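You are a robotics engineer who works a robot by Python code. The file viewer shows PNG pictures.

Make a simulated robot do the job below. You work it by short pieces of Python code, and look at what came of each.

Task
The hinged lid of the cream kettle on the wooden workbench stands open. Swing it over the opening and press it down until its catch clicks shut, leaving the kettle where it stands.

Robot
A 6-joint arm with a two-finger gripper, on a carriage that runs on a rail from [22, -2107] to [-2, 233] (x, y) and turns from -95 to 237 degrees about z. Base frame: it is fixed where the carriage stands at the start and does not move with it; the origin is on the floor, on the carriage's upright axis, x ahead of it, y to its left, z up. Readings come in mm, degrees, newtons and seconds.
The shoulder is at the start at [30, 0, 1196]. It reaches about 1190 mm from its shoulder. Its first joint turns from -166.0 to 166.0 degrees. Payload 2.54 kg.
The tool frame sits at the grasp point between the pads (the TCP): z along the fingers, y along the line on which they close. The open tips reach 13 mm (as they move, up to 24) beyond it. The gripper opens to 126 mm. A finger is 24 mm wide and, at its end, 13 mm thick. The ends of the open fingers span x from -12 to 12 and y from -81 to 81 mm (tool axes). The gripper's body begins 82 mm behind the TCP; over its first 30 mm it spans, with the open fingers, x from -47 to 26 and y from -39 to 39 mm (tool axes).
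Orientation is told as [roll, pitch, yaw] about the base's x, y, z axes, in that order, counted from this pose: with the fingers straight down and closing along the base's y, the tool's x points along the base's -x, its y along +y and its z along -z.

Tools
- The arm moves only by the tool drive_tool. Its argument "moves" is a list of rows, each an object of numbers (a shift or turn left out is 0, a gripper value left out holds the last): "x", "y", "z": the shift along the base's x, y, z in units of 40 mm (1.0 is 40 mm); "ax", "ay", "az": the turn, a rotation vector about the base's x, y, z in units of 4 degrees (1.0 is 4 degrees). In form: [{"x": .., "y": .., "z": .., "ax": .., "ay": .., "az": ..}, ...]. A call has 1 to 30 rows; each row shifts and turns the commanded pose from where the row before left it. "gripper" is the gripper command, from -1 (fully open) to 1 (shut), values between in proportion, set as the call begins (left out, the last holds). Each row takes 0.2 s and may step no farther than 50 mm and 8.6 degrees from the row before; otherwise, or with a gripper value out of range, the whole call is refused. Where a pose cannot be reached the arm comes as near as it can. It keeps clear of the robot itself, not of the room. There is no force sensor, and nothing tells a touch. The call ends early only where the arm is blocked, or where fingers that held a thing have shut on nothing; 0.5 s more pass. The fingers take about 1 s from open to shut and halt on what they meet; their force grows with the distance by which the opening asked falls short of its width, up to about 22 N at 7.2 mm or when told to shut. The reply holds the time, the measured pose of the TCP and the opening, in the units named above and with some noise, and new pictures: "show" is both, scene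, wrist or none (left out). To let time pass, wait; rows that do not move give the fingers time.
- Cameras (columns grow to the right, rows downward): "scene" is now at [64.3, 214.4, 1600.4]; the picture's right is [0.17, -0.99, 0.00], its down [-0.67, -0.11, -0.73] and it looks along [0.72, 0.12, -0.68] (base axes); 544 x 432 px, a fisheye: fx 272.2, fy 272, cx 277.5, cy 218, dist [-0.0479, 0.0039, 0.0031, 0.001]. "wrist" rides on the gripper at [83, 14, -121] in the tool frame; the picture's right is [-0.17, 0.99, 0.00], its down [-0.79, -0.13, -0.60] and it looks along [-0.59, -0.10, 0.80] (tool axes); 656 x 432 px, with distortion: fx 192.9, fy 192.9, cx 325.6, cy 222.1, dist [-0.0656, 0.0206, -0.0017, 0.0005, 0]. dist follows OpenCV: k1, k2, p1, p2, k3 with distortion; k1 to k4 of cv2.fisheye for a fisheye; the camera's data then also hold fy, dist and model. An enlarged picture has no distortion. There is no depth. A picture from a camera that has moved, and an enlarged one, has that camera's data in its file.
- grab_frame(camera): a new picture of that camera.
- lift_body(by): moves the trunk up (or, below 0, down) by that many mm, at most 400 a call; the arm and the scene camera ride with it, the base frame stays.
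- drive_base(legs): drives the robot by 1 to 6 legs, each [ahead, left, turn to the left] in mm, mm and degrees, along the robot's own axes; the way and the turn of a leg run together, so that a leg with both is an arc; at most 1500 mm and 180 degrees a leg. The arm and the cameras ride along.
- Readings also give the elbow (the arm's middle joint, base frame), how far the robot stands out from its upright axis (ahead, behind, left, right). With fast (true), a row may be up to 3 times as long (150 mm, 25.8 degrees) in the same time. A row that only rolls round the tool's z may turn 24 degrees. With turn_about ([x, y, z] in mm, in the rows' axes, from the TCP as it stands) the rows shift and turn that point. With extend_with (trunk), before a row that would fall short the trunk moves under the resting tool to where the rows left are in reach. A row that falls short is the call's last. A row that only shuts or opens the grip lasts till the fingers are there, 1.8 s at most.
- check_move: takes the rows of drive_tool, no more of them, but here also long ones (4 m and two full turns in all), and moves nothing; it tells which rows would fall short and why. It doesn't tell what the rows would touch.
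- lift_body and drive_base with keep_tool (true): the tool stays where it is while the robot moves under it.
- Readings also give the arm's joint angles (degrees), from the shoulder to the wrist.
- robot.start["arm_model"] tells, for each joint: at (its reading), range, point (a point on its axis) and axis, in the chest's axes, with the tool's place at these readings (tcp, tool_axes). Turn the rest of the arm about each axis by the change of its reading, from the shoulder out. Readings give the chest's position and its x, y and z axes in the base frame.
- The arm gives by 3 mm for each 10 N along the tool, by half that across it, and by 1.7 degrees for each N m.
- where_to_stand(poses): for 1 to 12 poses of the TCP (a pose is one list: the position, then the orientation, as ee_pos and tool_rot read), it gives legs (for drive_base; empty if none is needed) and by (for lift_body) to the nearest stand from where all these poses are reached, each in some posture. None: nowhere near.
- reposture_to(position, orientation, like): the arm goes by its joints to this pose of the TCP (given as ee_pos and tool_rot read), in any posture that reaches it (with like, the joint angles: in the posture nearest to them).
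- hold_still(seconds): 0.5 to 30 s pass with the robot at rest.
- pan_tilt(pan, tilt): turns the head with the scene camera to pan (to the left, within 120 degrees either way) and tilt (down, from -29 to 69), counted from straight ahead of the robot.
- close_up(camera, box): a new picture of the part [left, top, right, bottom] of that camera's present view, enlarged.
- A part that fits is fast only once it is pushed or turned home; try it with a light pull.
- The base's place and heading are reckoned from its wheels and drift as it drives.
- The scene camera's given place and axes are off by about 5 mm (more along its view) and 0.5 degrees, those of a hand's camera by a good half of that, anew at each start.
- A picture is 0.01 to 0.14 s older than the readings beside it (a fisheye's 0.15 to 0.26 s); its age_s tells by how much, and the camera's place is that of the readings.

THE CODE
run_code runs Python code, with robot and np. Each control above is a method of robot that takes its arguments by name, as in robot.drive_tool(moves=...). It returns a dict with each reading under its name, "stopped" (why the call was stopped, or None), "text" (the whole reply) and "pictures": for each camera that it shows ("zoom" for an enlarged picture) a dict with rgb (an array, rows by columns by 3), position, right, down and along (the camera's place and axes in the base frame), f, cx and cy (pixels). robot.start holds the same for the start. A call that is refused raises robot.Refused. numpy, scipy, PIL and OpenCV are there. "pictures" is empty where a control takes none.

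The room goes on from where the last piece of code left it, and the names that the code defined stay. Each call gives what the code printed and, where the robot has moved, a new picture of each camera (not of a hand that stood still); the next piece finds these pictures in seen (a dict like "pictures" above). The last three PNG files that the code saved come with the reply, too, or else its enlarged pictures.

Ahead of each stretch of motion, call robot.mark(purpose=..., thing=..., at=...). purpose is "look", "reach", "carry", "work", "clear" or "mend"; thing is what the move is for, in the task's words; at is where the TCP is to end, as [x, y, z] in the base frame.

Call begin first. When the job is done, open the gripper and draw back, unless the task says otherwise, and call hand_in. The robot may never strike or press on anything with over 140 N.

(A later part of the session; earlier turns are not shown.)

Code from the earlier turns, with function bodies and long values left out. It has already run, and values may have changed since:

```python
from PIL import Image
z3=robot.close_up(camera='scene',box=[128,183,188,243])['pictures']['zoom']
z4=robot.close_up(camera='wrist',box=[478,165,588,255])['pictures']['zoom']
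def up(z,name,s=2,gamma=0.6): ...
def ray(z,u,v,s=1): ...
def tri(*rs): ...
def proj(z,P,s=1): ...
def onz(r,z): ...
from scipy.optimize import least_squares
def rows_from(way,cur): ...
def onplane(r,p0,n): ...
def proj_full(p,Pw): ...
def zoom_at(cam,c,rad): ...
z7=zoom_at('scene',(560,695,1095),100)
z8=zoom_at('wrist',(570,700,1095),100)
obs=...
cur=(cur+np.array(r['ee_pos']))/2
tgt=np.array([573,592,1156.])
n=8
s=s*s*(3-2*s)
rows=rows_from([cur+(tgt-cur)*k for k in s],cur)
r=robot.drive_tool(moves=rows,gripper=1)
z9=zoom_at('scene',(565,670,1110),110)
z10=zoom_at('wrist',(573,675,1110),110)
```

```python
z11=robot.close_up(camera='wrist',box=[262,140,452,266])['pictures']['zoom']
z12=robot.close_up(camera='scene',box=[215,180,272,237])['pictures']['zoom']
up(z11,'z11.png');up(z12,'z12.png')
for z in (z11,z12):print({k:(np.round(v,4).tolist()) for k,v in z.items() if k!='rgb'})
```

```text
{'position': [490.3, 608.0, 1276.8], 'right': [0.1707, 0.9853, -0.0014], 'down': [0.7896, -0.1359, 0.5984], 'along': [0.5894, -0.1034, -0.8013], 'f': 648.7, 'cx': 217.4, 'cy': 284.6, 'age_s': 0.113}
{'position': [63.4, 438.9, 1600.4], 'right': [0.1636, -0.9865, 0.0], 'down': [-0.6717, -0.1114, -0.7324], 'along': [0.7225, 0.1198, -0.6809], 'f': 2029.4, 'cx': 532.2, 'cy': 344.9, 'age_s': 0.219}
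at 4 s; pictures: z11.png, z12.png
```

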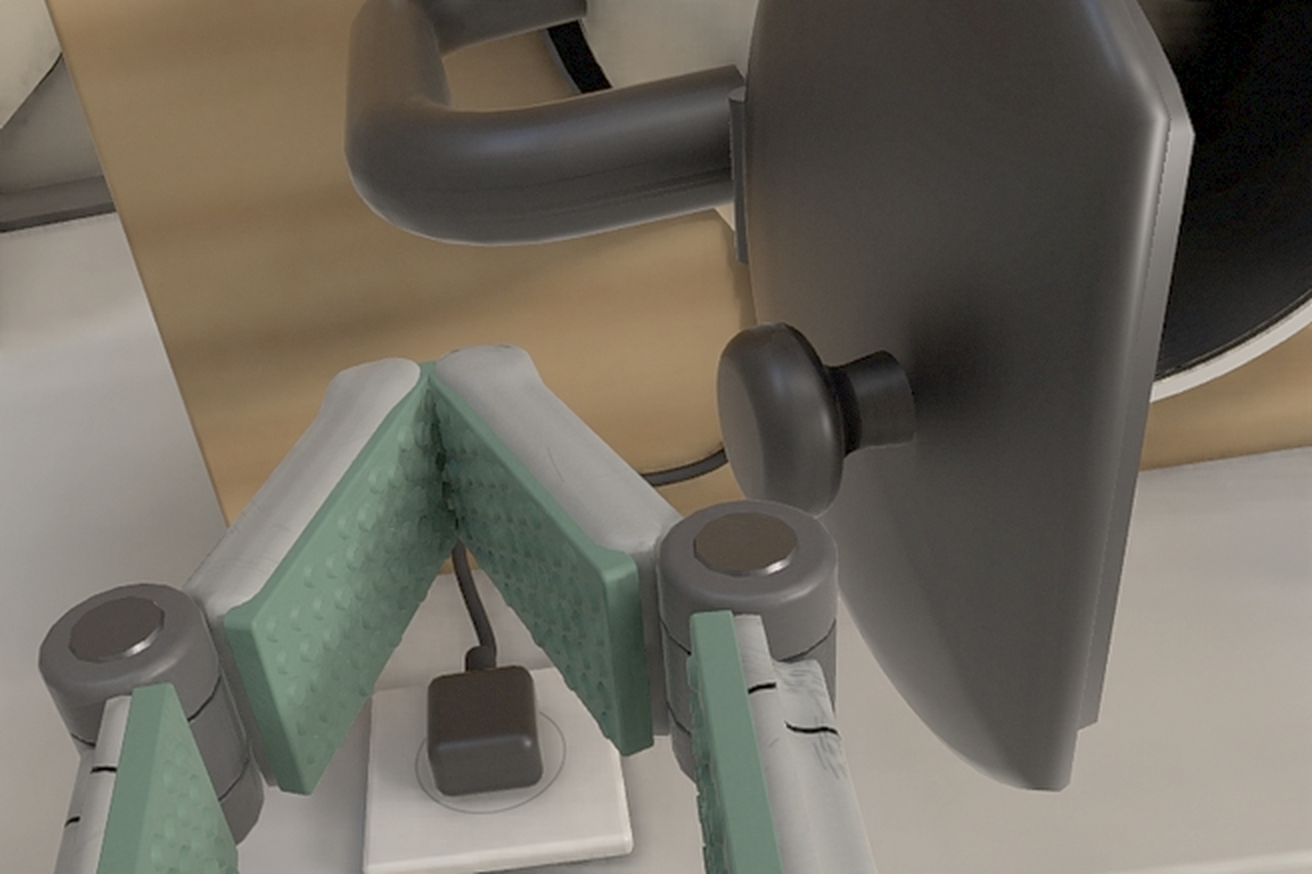

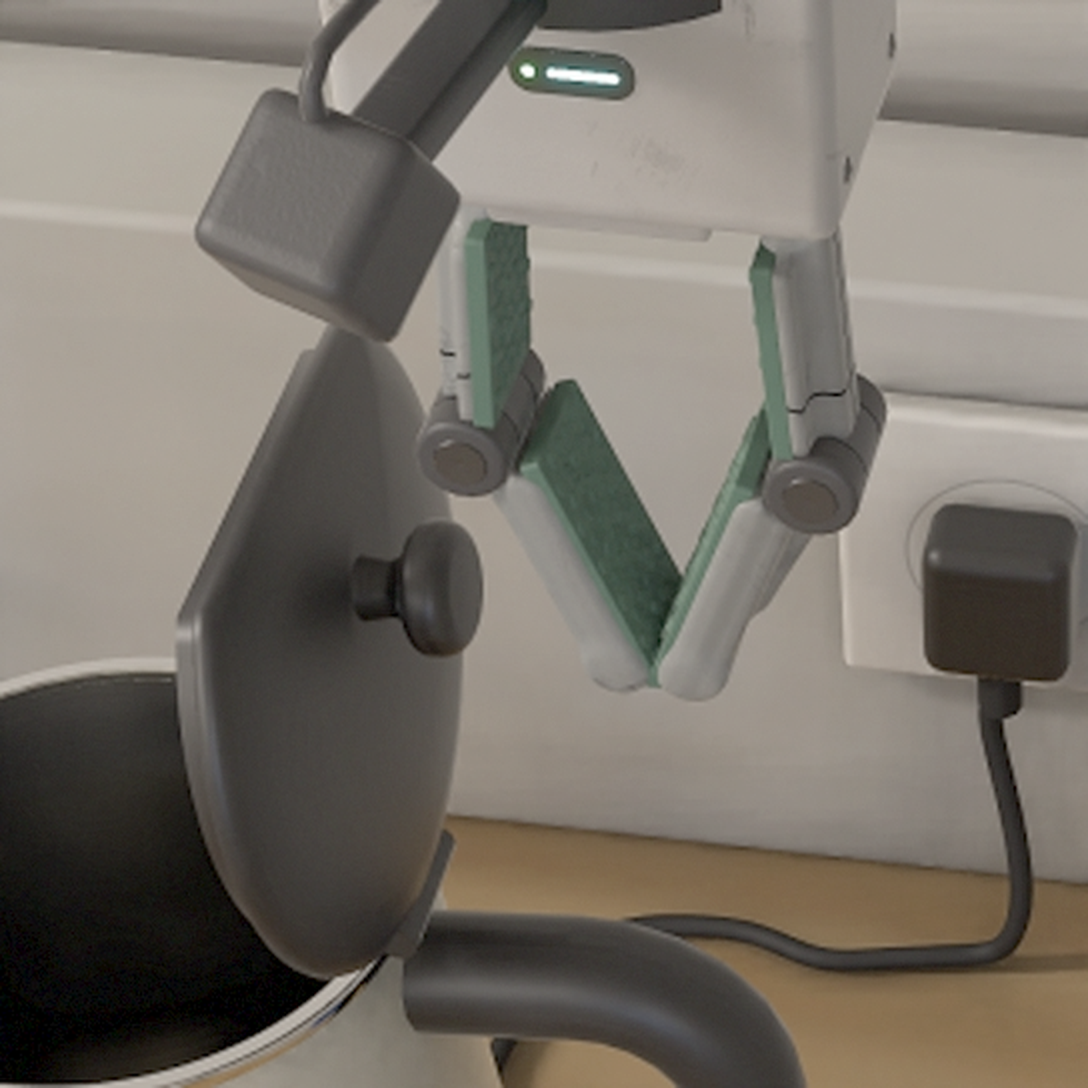

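```python
T=np.array(r['ee_pos'])
O={'knob':[(z4,551,582),(z8,385,610),(z11,781,420)],
'hingeNear':[(z4,340,310),(z8,338,354),(z11,747,94)],
'hingeFar':[(z4,290,415),(z8,333,447),(z11,752,257)],
'spout':[(z4,1022,235),(z8,919,297),(z10,769,400)],
'cNear':[(z4,972,462),(z11,1165,118)],
'cFar':[(z4,722,811),(z11,1068,789)],
'stem':[(z4,634,563),(z8,447,596),(z11,893,397)]}
for k,o in O.items(): print(k,*tri(*[ray(z,u,v,2) for z,u,v in o]), '| last two',*tri(*[ray(z,u,v,2) for z,u,v in o[-2:]]))
nx=np.array([1.,0,0])
for k,(a,b,dx) in {'tip':((428,363),(655,686),-11),'tipR':((495,346),(615,692),-8),'tipRout':((527,355),(585,668),-6),'tipL':((385,359),(697,700),-8),'knR':((744,543),(460,460),-15),'knL':((115,628),(810,497),-15),'backR':((680,515),(495,497),-8)}.items():
    print(k,onplane(ray(z11,*a,2),T+[dx,0,0],nx)-T,onplane(ray(z12,*b,2),T+[dx,0,0],nx)-T,tri(ray(z11,*a,2),ray(z12,*b,2))[0]-T)
rim10=[(480,320),(510,298),(550,283),(590,278),(630,283),(660,294),(570,567),(600,551)]
for h in(1058,1061,1064):
    Q=np.array([onz(ray(z10,*p,2),h) for p in rim10])
    s=least_squares(lambda x:np.hypot(Q[:,0]-x[0],Q[:,1]-x[1])-x[2],[*Q[:,:2].mean(0),60]);print(h,s.x,s.fun)
```

```text
knob [ 574.8  636.6 1138.8] [0.5, 1.7, 1.7] | last two [ 580.1  638.3 1131.9] [1.4, 1.4]
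hingeNear [ 560.6  648.1 1060.8] [1.1, 2.2, 2.3] | last two [ 564.9  649.8 1051.8] [1.5, 1.5]
hingeFar [ 589.   647.8 1061.2] [0.8, 1.3, 2.0] | last two [ 593.3  649.1 1054.7] [1.3, 1.3]
spout [ 569.5  793.3 1055.7] [0.7, 0.5, 0.8] | last two [ 571.2  795.3 1052.6] [0.0, 0.0]
cNear [ 535.1  663.8 1164.3] [0.9, 0.9] | last two [ 535.1  663.8 1164.3] [0.9, 0.9]
cFar [ 616.1  663.7 1166. ] [1.1, 1.1] | last two [ 616.1  663.7 1166. ] [1.1, 1.1]
stem [ 573.2  650.1 1138.7] [0.9, 1.8, 2.4] | last two [ 582.4  653.8 1127.2] [1.3, 1.3]
tip [-11.    1.4 -17.6] [-11.    0.9 -34.6] [ -0.9   1.3 -41.6]
tipR [ -8.    9.4 -25.2] [ -8.    9.2 -40.1] [  1.9  10.3 -47.7]
tipRout [ -6.   13.2 -25.4] [ -6.   14.9 -37. ] [  0.8  14.8 -41.6]
tipL [ -8.   -4.7 -26.3] [ -8.   -5.6 -39.8] [ -0.5  -5.4 -44.8]
knR [-15.   29.8  31.7] [-15.   29.5  15.7] [12.4 37.7 -6.6]
knL [-15.  -26.2  31.6] [-15.  -29.7  15.9] [ -8.3 -30.4  15.7]
backR [-8.  26.2 16.5] [-8.  26.8  2.3] [ 10.5  31.1 -12.1]
1058 [575.7 708.1  58.9] [-0.4  0.5  0.2 -0.3 -0.3  0.3  0.  -0. ]
1061 [574.5 706.7  58.1] [-0.3  0.5  0.1 -0.3 -0.3  0.3  0.  -0. ]
1064 [573.4 705.4  57.3] [-0.3  0.5  0.1 -0.3 -0.3  0.3  0.  -0. ]
at 4 s; pictures: none, as the robot has not moved
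```

```python
outl=[(z4,[(940,405),(890,338),(820,285),(740,245),(660,224),(590,219),(520,228),(450,252),(400,282),(303,480),(318,555),(360,635),(420,702),(500,758),(580,791),(660,808)]),
(z10,[(455,334),(425,345),(402,378),(388,430),(480,340),(510,370),(440,680),(470,720),(495,733)]),
(z8,[(405,299),(375,310),(350,345),(440,308),(475,335),(336,440),(345,520),(400,680),(435,740)])]
def res(x,sets):
    c=x[:3];th=np.radians(x[3]);n=np.array([0,-np.sin(th),np.cos(th)]);u=np.array([0,np.cos(th),np.sin(th)])
    a=np.linspace(0,2*np.pi,1500);C=c+x[4]*(np.outer(np.cos(a),nx)+np.outer(np.sin(a),u))
    out=[]
    for z,ps in sets:
        for p in ps:
            o,d=ray(z,*p,2);dist=np.linalg.norm(np.cross(C-o,d),axis=1).min()
            out.append(dist*np.sign(np.linalg.norm(onplane((o,d),c,n)-c)-x[4]))
    return out
s=least_squares(res,[575,657,1122,82,57],args=(outl,),diff_step=1e-4);print(s.x,np.array(s.fun))
outs=[(z3,[(660,168),(710,205),(760,280),(795,375),(806,470),(798,570),(765,660),(680,738),(620,757),(560,748),(500,715),(445,645),(410,565),(393,480)]),
(z12,[(400,360),(430,415),(462,700),(455,800),(425,890),(380,955),(325,976),(280,960),(235,910),(200,820),(182,730)])]
s2=least_squares(res,[568,653,1116,82,57],args=(outs,),diff_step=1e-4);print(s2.x,np.array(s2.fun))
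for p in [(718,380),(745,495),(781,323),(842,440),(820,514),(912,400),(888,351),(912,441)]:
    print(p,onplane(ray(z11,*p,2),(574.8,0,0),nx))
```

```text
[ 573.6  655.4 1124.    82.2   59.2] [ 0.1  0.5  0.4  0.4  0.3  0.  -0.5 -0.8 -0.8  0.1  0.1 -0.1 -0.2 -0.4
 -0.6 -0.7 -1.9 -0.8  0.7  1.8 -1.3 -1.2  1.1  1.7  1.2  1.2  0.5  0.2
  1.7  1.7  0.1 -0.2 -1.  -1.1]
[ 565.   652.7 1118.9   79.8   59.3] [-0.4 -0.3 -0.9 -0.8 -0.7  0.1  0.7 -0.1  0.3  0.1  0.2 -0.5 -0.9 -1.1
  1.3  1.7 -0.   0.8  0.1 -0.5 -0.9  0.2  1.2  1.2  1.2]
(718, 380) [ 574.8  629.7 1129.8]
(745, 495) [ 574.8  628.2 1156. ]
(781, 323) [ 574.8  640.2 1117.2]
(842, 440) [ 574.8  640.8 1147.7]
(820, 514) [ 574.8  635.1 1161.4]
(912, 400) [ 574.8  650.6 1141.3]
(888, 351) [ 574.8  651.1 1128.9]
(912, 441) [ 574.8  648.1 1150. ]
at 4 s; pictures: none, as the robot has not moved
```

```python
H=np.array([574.5,646,1061.])
def tcp(th):
    t=np.radians(th);u=np.array([0,np.cos(t),np.sin(t)]);n=np.array([0,-np.sin(t),np.cos(t)])
    p=H+75*u+38*n+[0,-4*th/81,13];p[0]=574.5-(p[1]-646)*0.013;return p
way=[T+(tcp(81)-T)*.45]+[tcp(a) for a in (81,73,64,55,46,37,28,20,13,8)]
print(np.array(way))
robot.mark(purpose='work',thing='lid of the cream kettle',at=way[-1].tolist())
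r=robot.drive_tool(moves=rows_from(way,tgt));print(r['text']);cmd=way[-1].copy()
z13=zoom_at('scene',(565,705,1080),95);z14=zoom_at('wrist',(573,712,1070),90)
up(z13,'z13.png');up(z14,'z14.png')
```

```text
[[ 574.   603.4 1154.5]
 [ 574.9  616.2 1154. ]
 [ 574.7  628.  1156.8]
 [ 574.6  641.6 1158.1]
 [ 574.4  655.2 1157.2]
 [ 574.2  668.5 1154.3]
 [ 574.   681.2 1149.5]
 [ 573.9  693.  1142.8]
 [ 573.8  702.5 1135.4]
 [ 573.7  709.9 1127.9]
 [ 573.6  714.6 1122.1]]
time_s: 6.9
ee_pos: [574.2, 713.8, 1121.9]
tool_rot: [0.0, -0.1, -0.2]
opening: 0.0
joint angles: [-42.2, 36.9, 0.0, 118.3, -0.1, 89.9, 42.2]
elbow: [226.3, 404.7, 1550.5]
joints allow a turn about the tool's z of: [130.0, -210.0]
trunk travel left (down, up): [-416.0, 74.0]
robot x, y, heading: [-2.3, 226.4, -0.2]
stands out: [626.0, 238.0, 546.0, 2563.0]
chest position: [-2.4, 224.8, 1196.3]
chest axes: [[1.0, -0.0053, 0.0], [0.0053, 1.0, -0.0001], [0.0, 0.0001, 1.0]]
head pan, tilt: [9.7, 42.9]
at 7 s; pictures: scene, wrist, z13.png, z14.png
```

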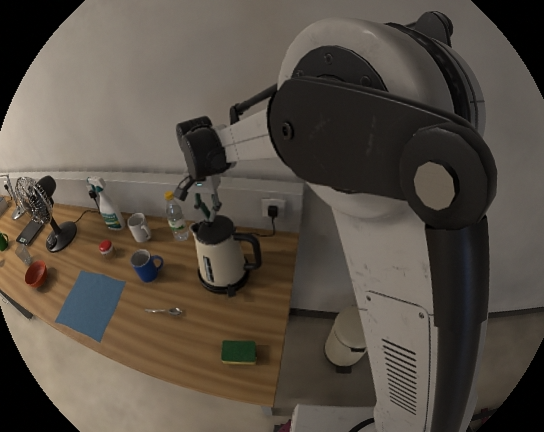

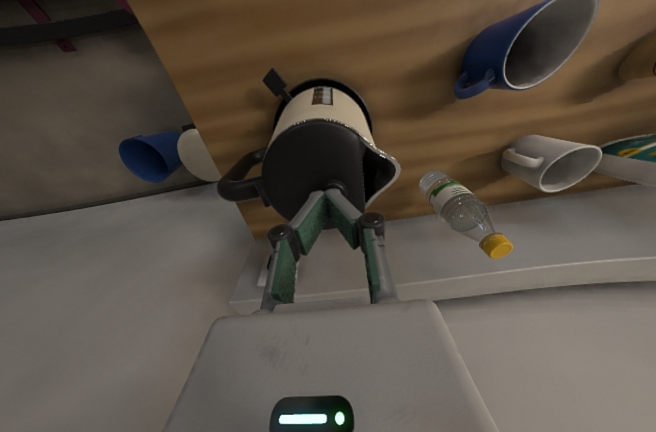

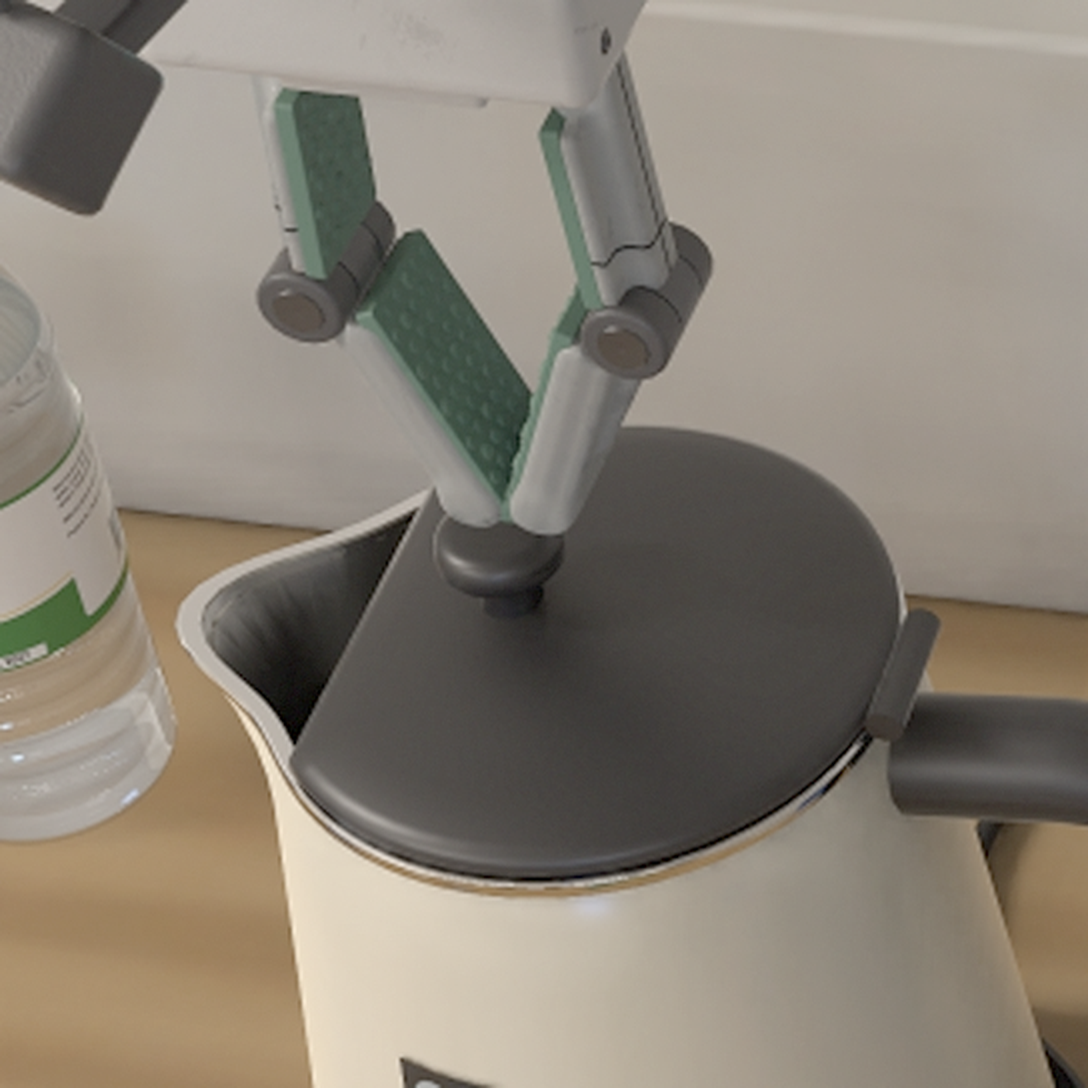

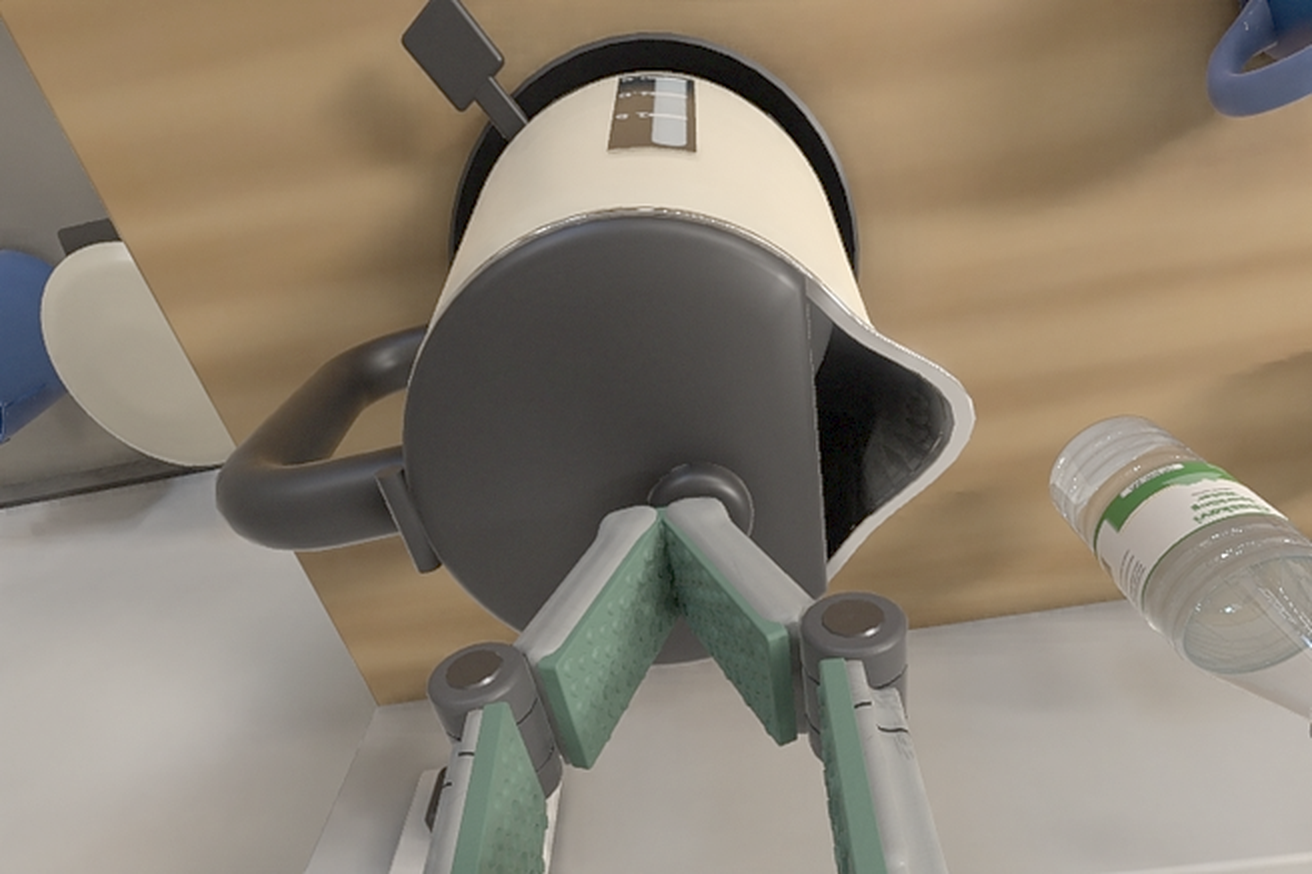

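```python
T=np.array(r['ee_pos'])
BS=[188,200,244,256];BW=[250,105,410,225]
def ref(tag):
    a=robot.close_up(camera='scene',box=BS)['pictures']['zoom'];b=robot.close_up(camera='wrist',box=BW)['pictures']['zoom']
    up(a,f's_{tag}.png');up(b,f'w_{tag}.png');return a,b
A0=ref('a')
for h in (1085,1090,1095): print(h,onz(ray(z14,701,508,2),h),onz(ray(z13,499,552,2),h-6)+[7,4,6])
print('corner',onplane(ray(z13,291,762,2),(527,0,0),nx)+[7,4,6],onplane(ray(z14,806,278,2),(534,0,0),nx))
print('spout now',onz(ray(z13,178,622,2),1051.5),'hinge',onz(ray(z13,886,725,2),1057),onz(ray(z13,924,620,2),1057))
```

```text
1085 [ 573.1  721.8 1085. ] [ 570.4  722.8 1085. ]
1090 [ 570.5  722.1 1090. ] [ 565.6  720.1 1090. ]
1095 [ 567.8  722.3 1095. ] [ 560.8  717.5 1095. ]
corner [ 534.   753.7 1061.4] [ 534.   750.8 1064.4]
spout now [ 561.4  787.3 1051.5] hinge [ 552.4  644.2 1057. ] [ 580.   644.8 1057. ]
at 7 s; pictures: s_a.png, w_a.png
```

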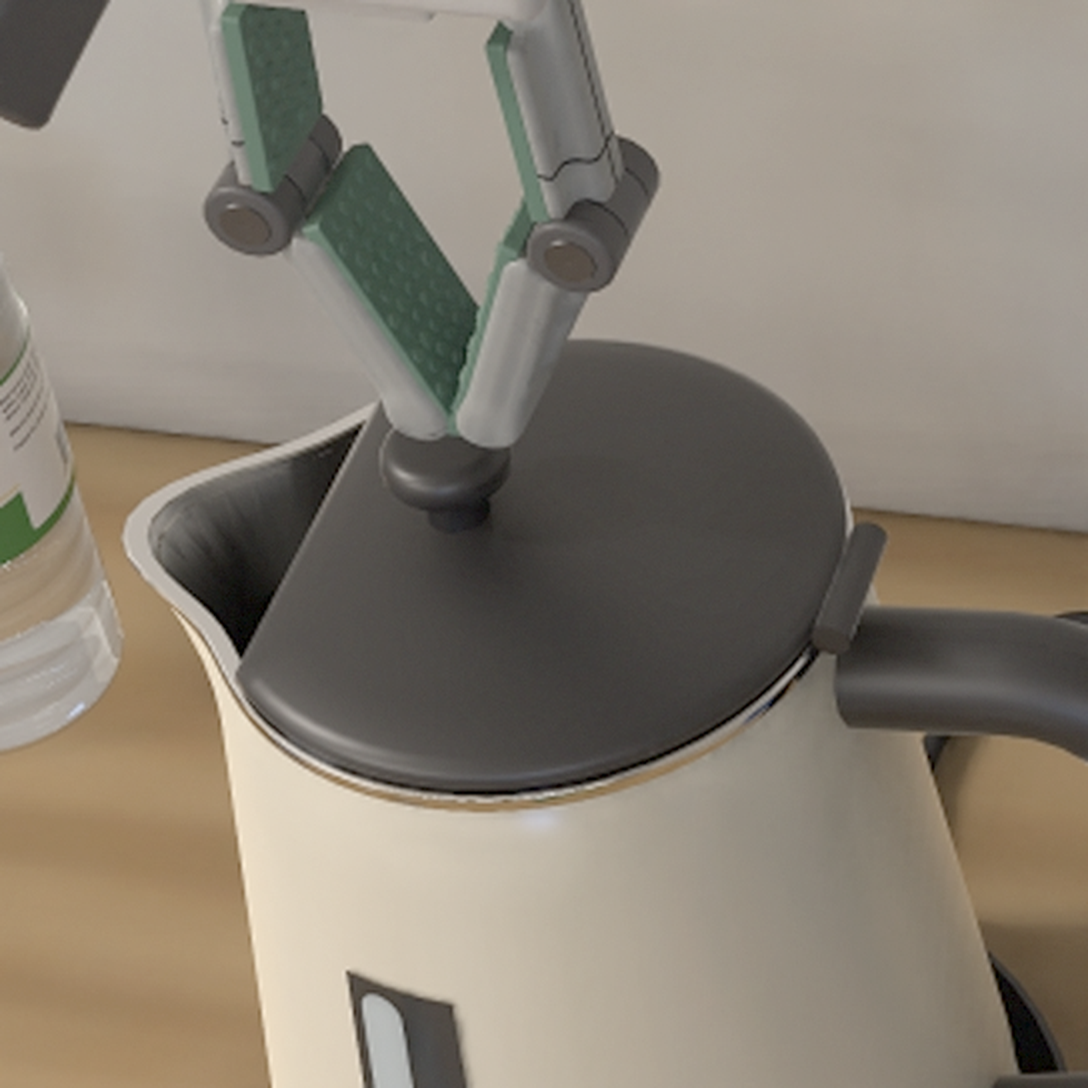

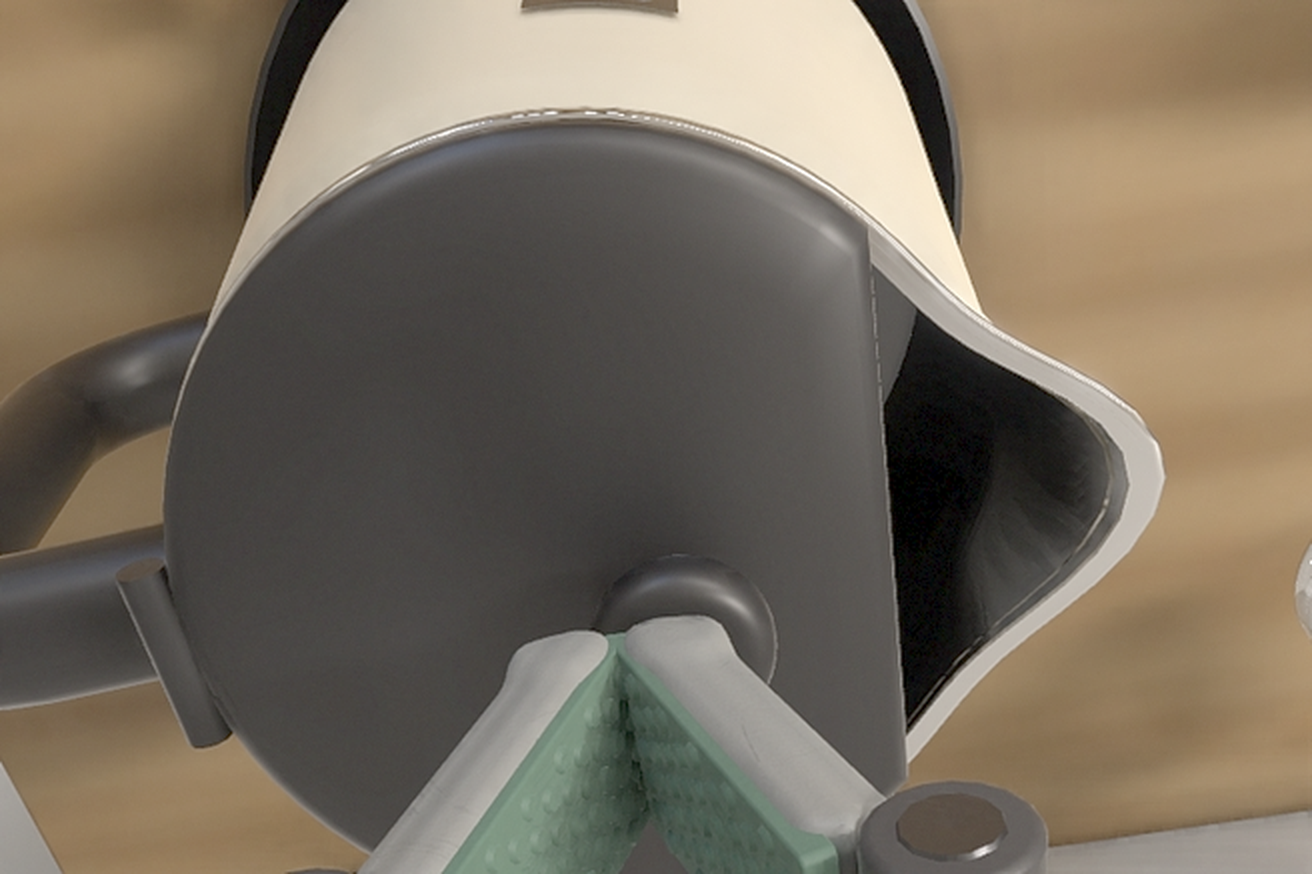

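```python
way=[np.array(p) for p in [(573,720.5,1117),(573,721,1112),(573,721,1107.5),(573,721,1103),(573,721,1103)]]
robot.mark(purpose='work',thing='lid of the cream kettle',at=way[-1].tolist())
r=robot.drive_tool(moves=rows_from(way,cmd));print(r['text']);cmd=way[-1].astype(float)
A1=ref('b')
```

```text
time_s: 8.0
ee_pos: [571.7, 719.8, 1112.0]
tool_rot: [0.0, -0.3, -0.2]
opening: 0.0
joint angles: [-42.7, 38.0, 0.0, 119.1, -0.1, 89.8, 42.6]
elbow: [232.7, 409.9, 1547.4]
joints allow a turn about the tool's z of: [130.0, -210.0]
trunk travel left (down, up): [-416.0, 74.0]
robot x, y, heading: [-2.3, 226.4, -0.2]
stands out: [624.0, 238.0, 552.0, 2563.0]
chest position: [-3.5, 223.4, 1196.2]
chest axes: [[1.0, -0.0053, 0.0009], [0.0053, 1.0, 0.0007], [-0.0009, -0.0007, 1.0]]
head pan, tilt: [9.7, 42.9]
at 8 s; pictures: scene, wrist, s_b.png, w_b.png
```

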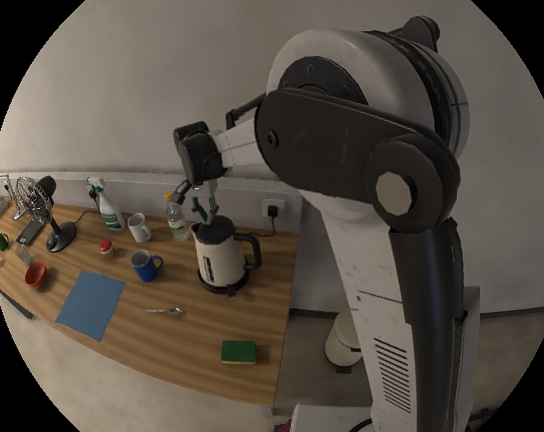

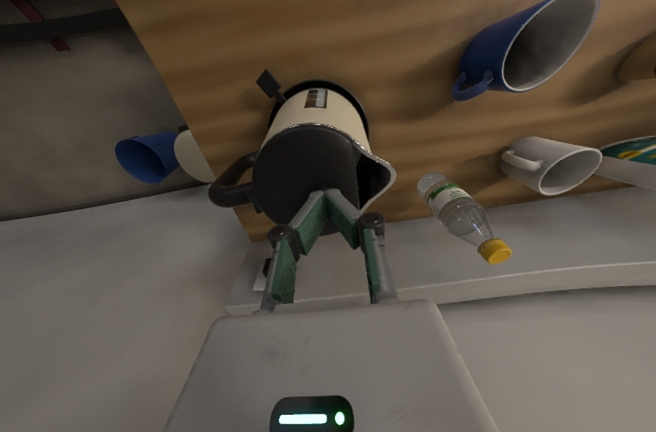

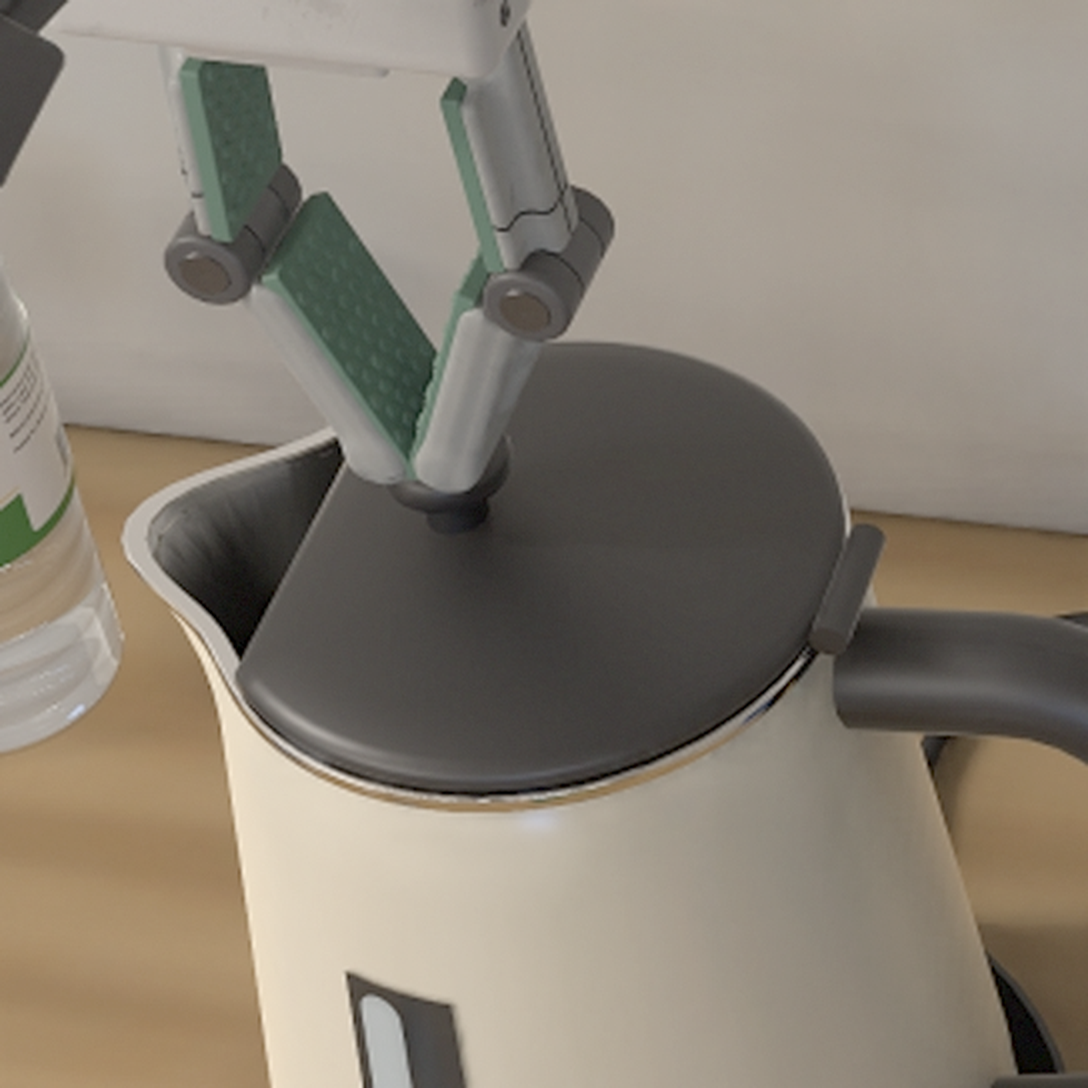

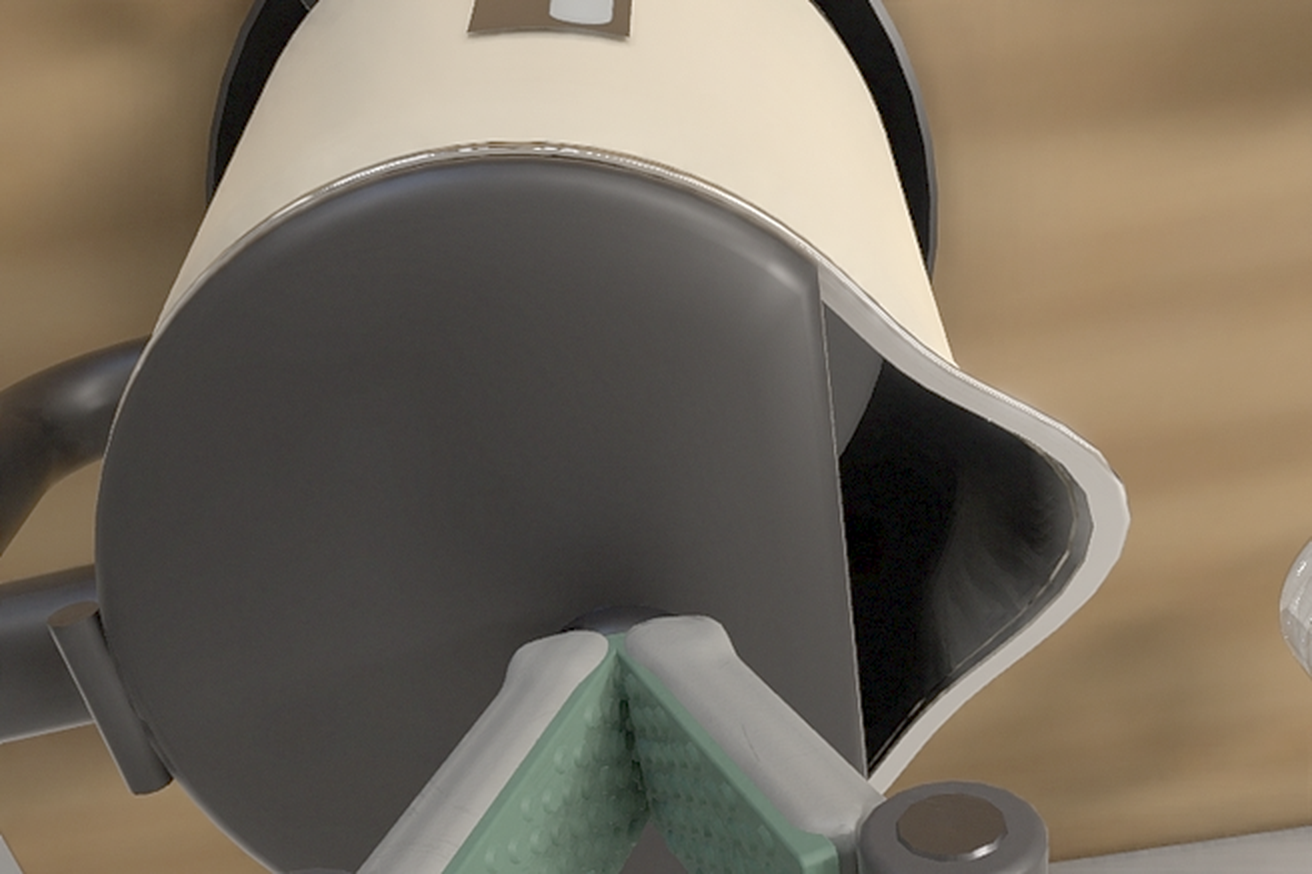

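```python
import cv2
def g(z): return cv2.GaussianBlur(cv2.cvtColor(z['rgb'],cv2.COLOR_RGB2GRAY).astype(np.float32)**.6,(0,0),.8)
def shift(a,b,box):
    l,t,rr,bb=[v//2 for v in box];W=np.array([[1,0,l],[0,1,t]],np.float32)
    cc,W=cv2.findTransformECC(g(a)[t:bb,l:rr].copy(),g(b),W,cv2.MOTION_TRANSLATION,(3,200,1e-6),None,1)
    return [round(float(v),2) for v in ((W[0,2]-l)*2,(W[1,2]-t)*2,cc)]
BX={'spout':(110,480,200,620),'hinge':(815,510,900,660),'gauge':(330,955,470,1060),'lid edge':(265,520,335,640),'lid hl':(262,675,340,725),'stem':(415,505,500,545),'lid far':(620,330,780,420)}
for k,b in BX.items(): print(k,shift(A0[0],A1[0],b))
za=robot.close_up(camera='scene',box=[198,224,236,248])['pictures']['zoom'];up(za,'za.png')
zb=robot.close_up(camera='wrist',box=[325,120,385,160])['pictures']['zoom'];up(zb,'zb.png')
zc=robot.close_up(camera='wrist',box=[245,118,365,198])['pictures']['zoom'];up(zc,'zc.png')
```

```text
spout [-0.7, 1.66, 1.0]
hinge [-1.9, 1.25, 1.0]
gauge [-0.96, 0.9, 1.0]
lid edge [-0.22, -0.05, 1.0]
lid hl [-1.01, 1.21, 1.0]
stem [-1.64, 1.37, 0.99]
lid far [-1.56, 1.77, 1.0]
at 8 s; pictures: za.png, zb.png, zc.png
```

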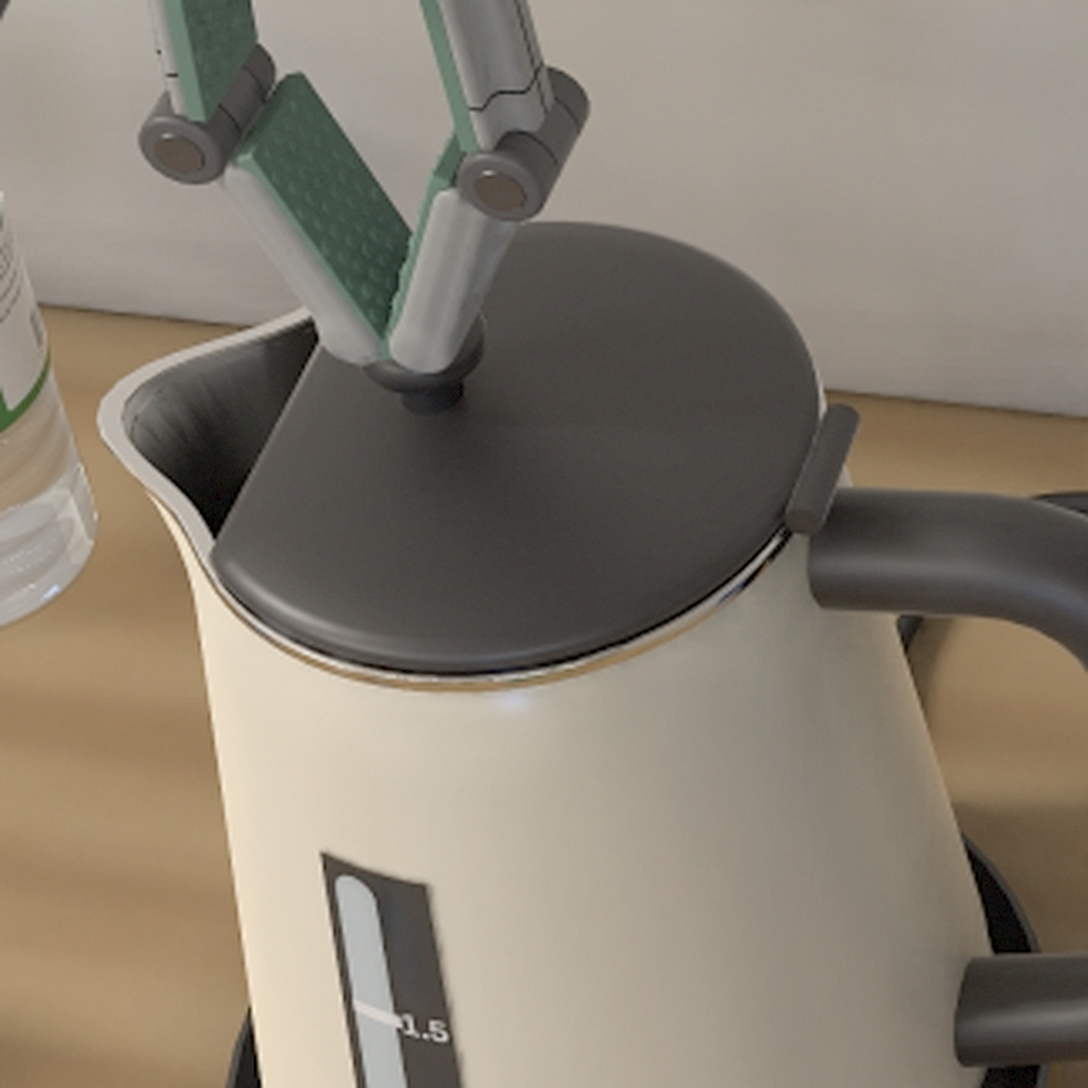

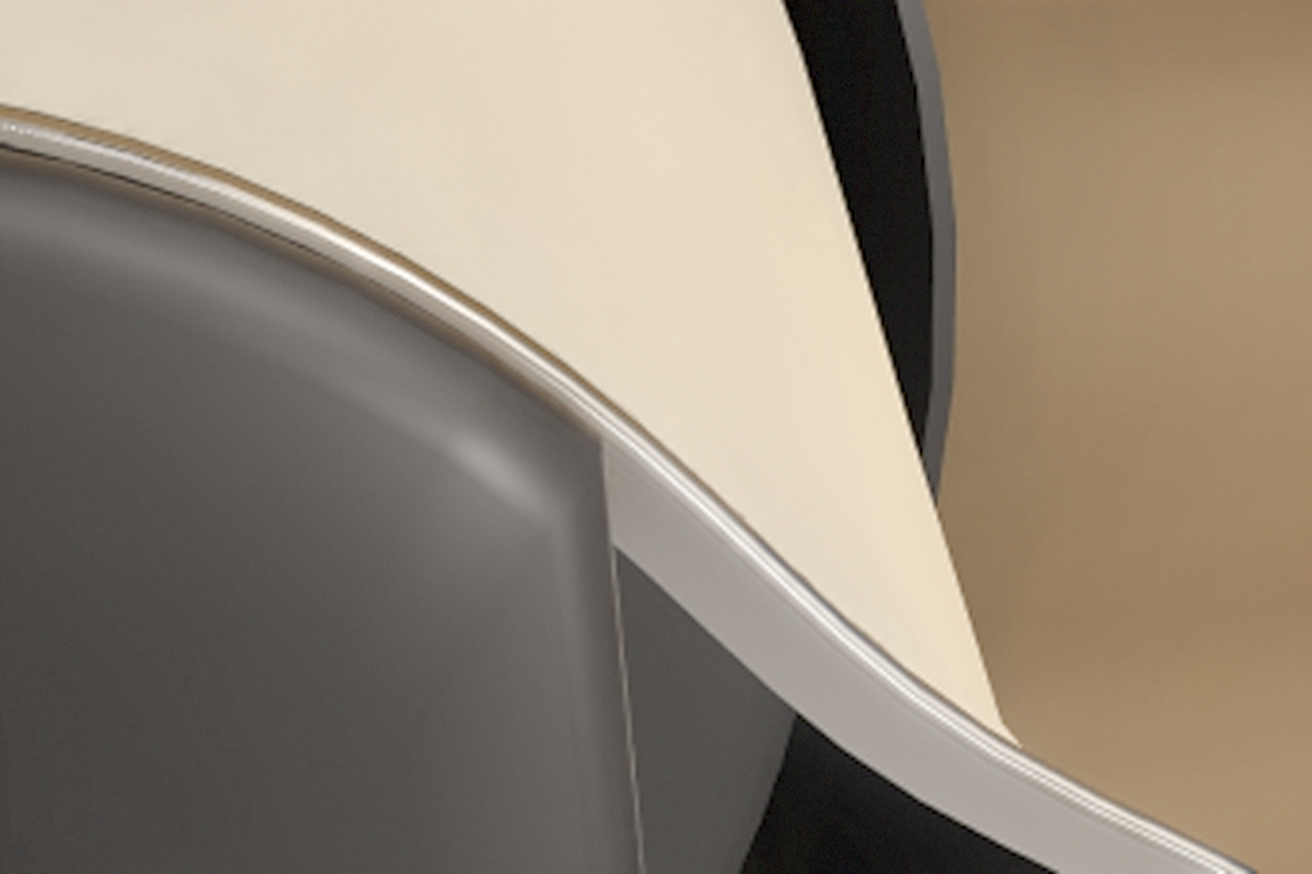

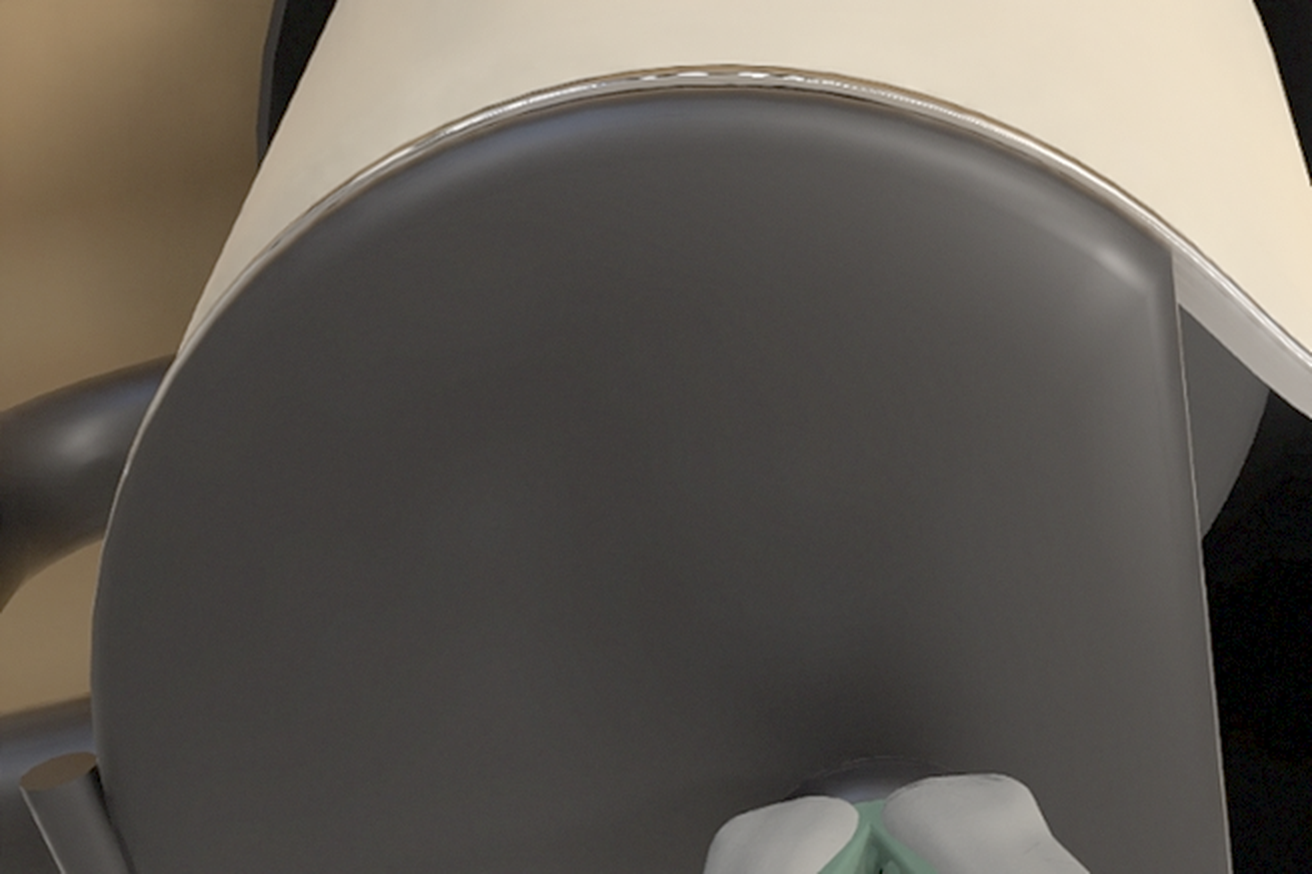

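```python
zs=[robot.close_up(camera='scene',box=BS)['pictures']['zoom'] for _ in range(6)]
zz=dict(zs[0]);avg=np.mean([z['rgb'] for z in zs],0).astype(np.float32)
rimS=[(270,735),(330,774),(400,795),(480,801),(560,795),(640,773),(710,737),(770,693),(805,658)]
Q=np.array([onz(ray(zz,*p,2),1054) for p in rimS])
s=least_squares(lambda x:np.hypot(Q[:,0]-x[0],Q[:,1]-x[1])-x[2],[*Q[:,:2].mean(0),60]);print(s.x,s.fun)
cx,cy,R=s.x
ph=np.radians(np.linspace(125,262,1100));hz=np.linspace(1054+14,1054-8,440)
PH,HZ=np.meshgrid(ph,hz)
uv=proj(zz,np.stack([cx+R*np.cos(PH),cy+R*np.sin(PH),HZ],-1).reshape(-1,3)).reshape(440,1100,2).astype(np.float32)
im=cv2.remap(avg,uv[...,0],uv[...,1],cv2.INTER_CUBIC)
im=(255*(np.clip(im,0,255)/255)**.5).astype(np.uint8)
for k in range(0,440,20): im[k,:12]=(255,0,0)
Image.fromarray(im).save('seam.png')
```

```text
[564.3 706.   59. ] [-0.1  0.1  0.  -0.2  0.2  0.2 -0.3 -0.2  0.2]
at 8 s; pictures: seam.png
```

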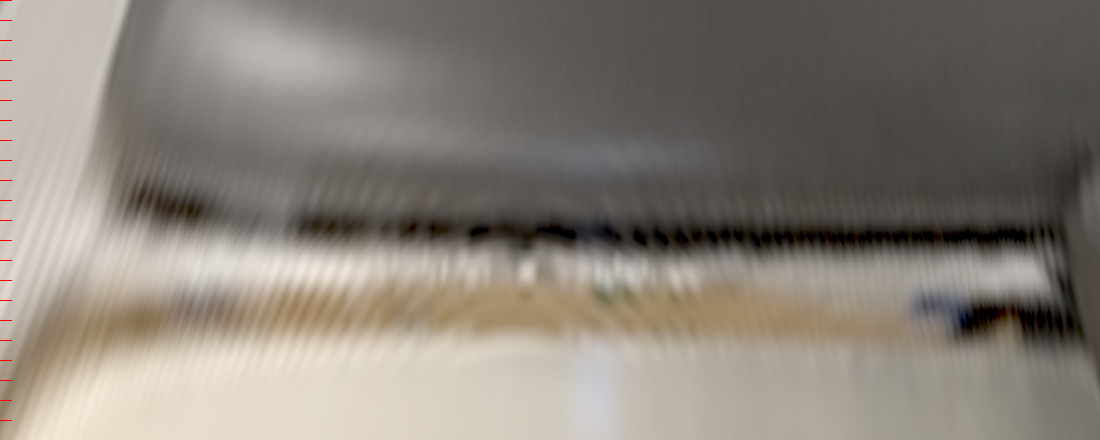

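```python
way=[np.array(p,float) for p in [(573.5,721,1100),(574,721.5,1097),(574,721.5,1097)]]
robot.mark(purpose='work',thing='lid of the cream kettle',at=way[-1].tolist())
r=robot.drive_tool(moves=rows_from(way,cmd));print(r['text']);cmd=way[-1].copy()
A2=ref('c')
for k,b in BX.items(): print(k,shift(A1[0],A2[0],b))
BWX={'spout':(1020,430,1150,620),'hinge':(40,590,110,660),'gauge':(455,4,645,60),'lid hl':(740,255,805,320),'rim':(830,250,1000,440)}
for k,b in BWX.items(): print('w',k,shift(A1[1],A2[1],b))
```

```text
time_s: 8.7
ee_pos: [572.0, 720.2, 1111.8]
tool_rot: [0.1, -0.2, -0.2]
opening: 0.0
joint angles: [-42.6, 38.3, 0.0, 119.1, 0.0, 89.8, 42.6]
elbow: [230.8, 411.4, 1547.3]
joints allow a turn about the tool's z of: [130.0, -210.0]
trunk travel left (down, up): [-416.0, 74.0]
robot x, y, heading: [-2.3, 226.4, -0.2]
stands out: [625.0, 238.0, 551.0, 2563.0]
chest position: [-3.0, 223.7, 1195.8]
chest axes: [[1.0, -0.0051, 0.0017], [0.0051, 1.0, 0.0013], [-0.0017, -0.0013, 1.0]]
head pan, tilt: [9.7, 42.9]
spout [-0.69, 0.2, 1.0]
hinge [-1.87, -0.04, 1.0]
gauge [-1.0, -0.59, 1.0]
lid edge [-0.17, -1.53, 1.0]
lid hl [1.18, 1.17, 1.0]
stem [-1.13, -0.17, 1.0]
lid far [-1.34, 0.35, 1.0]
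w spout [1.16, 1.93, 1.0]
w hinge [-2.57, 2.6, 0.99]
w gauge [-1.15, 0.68, 1.0]
w lid hl [0.27, 1.58, 1.0]
w rim [-0.29, 1.13, 1.0]
at 9 s; pictures: scene, wrist, s_c.png, w_c.png
```

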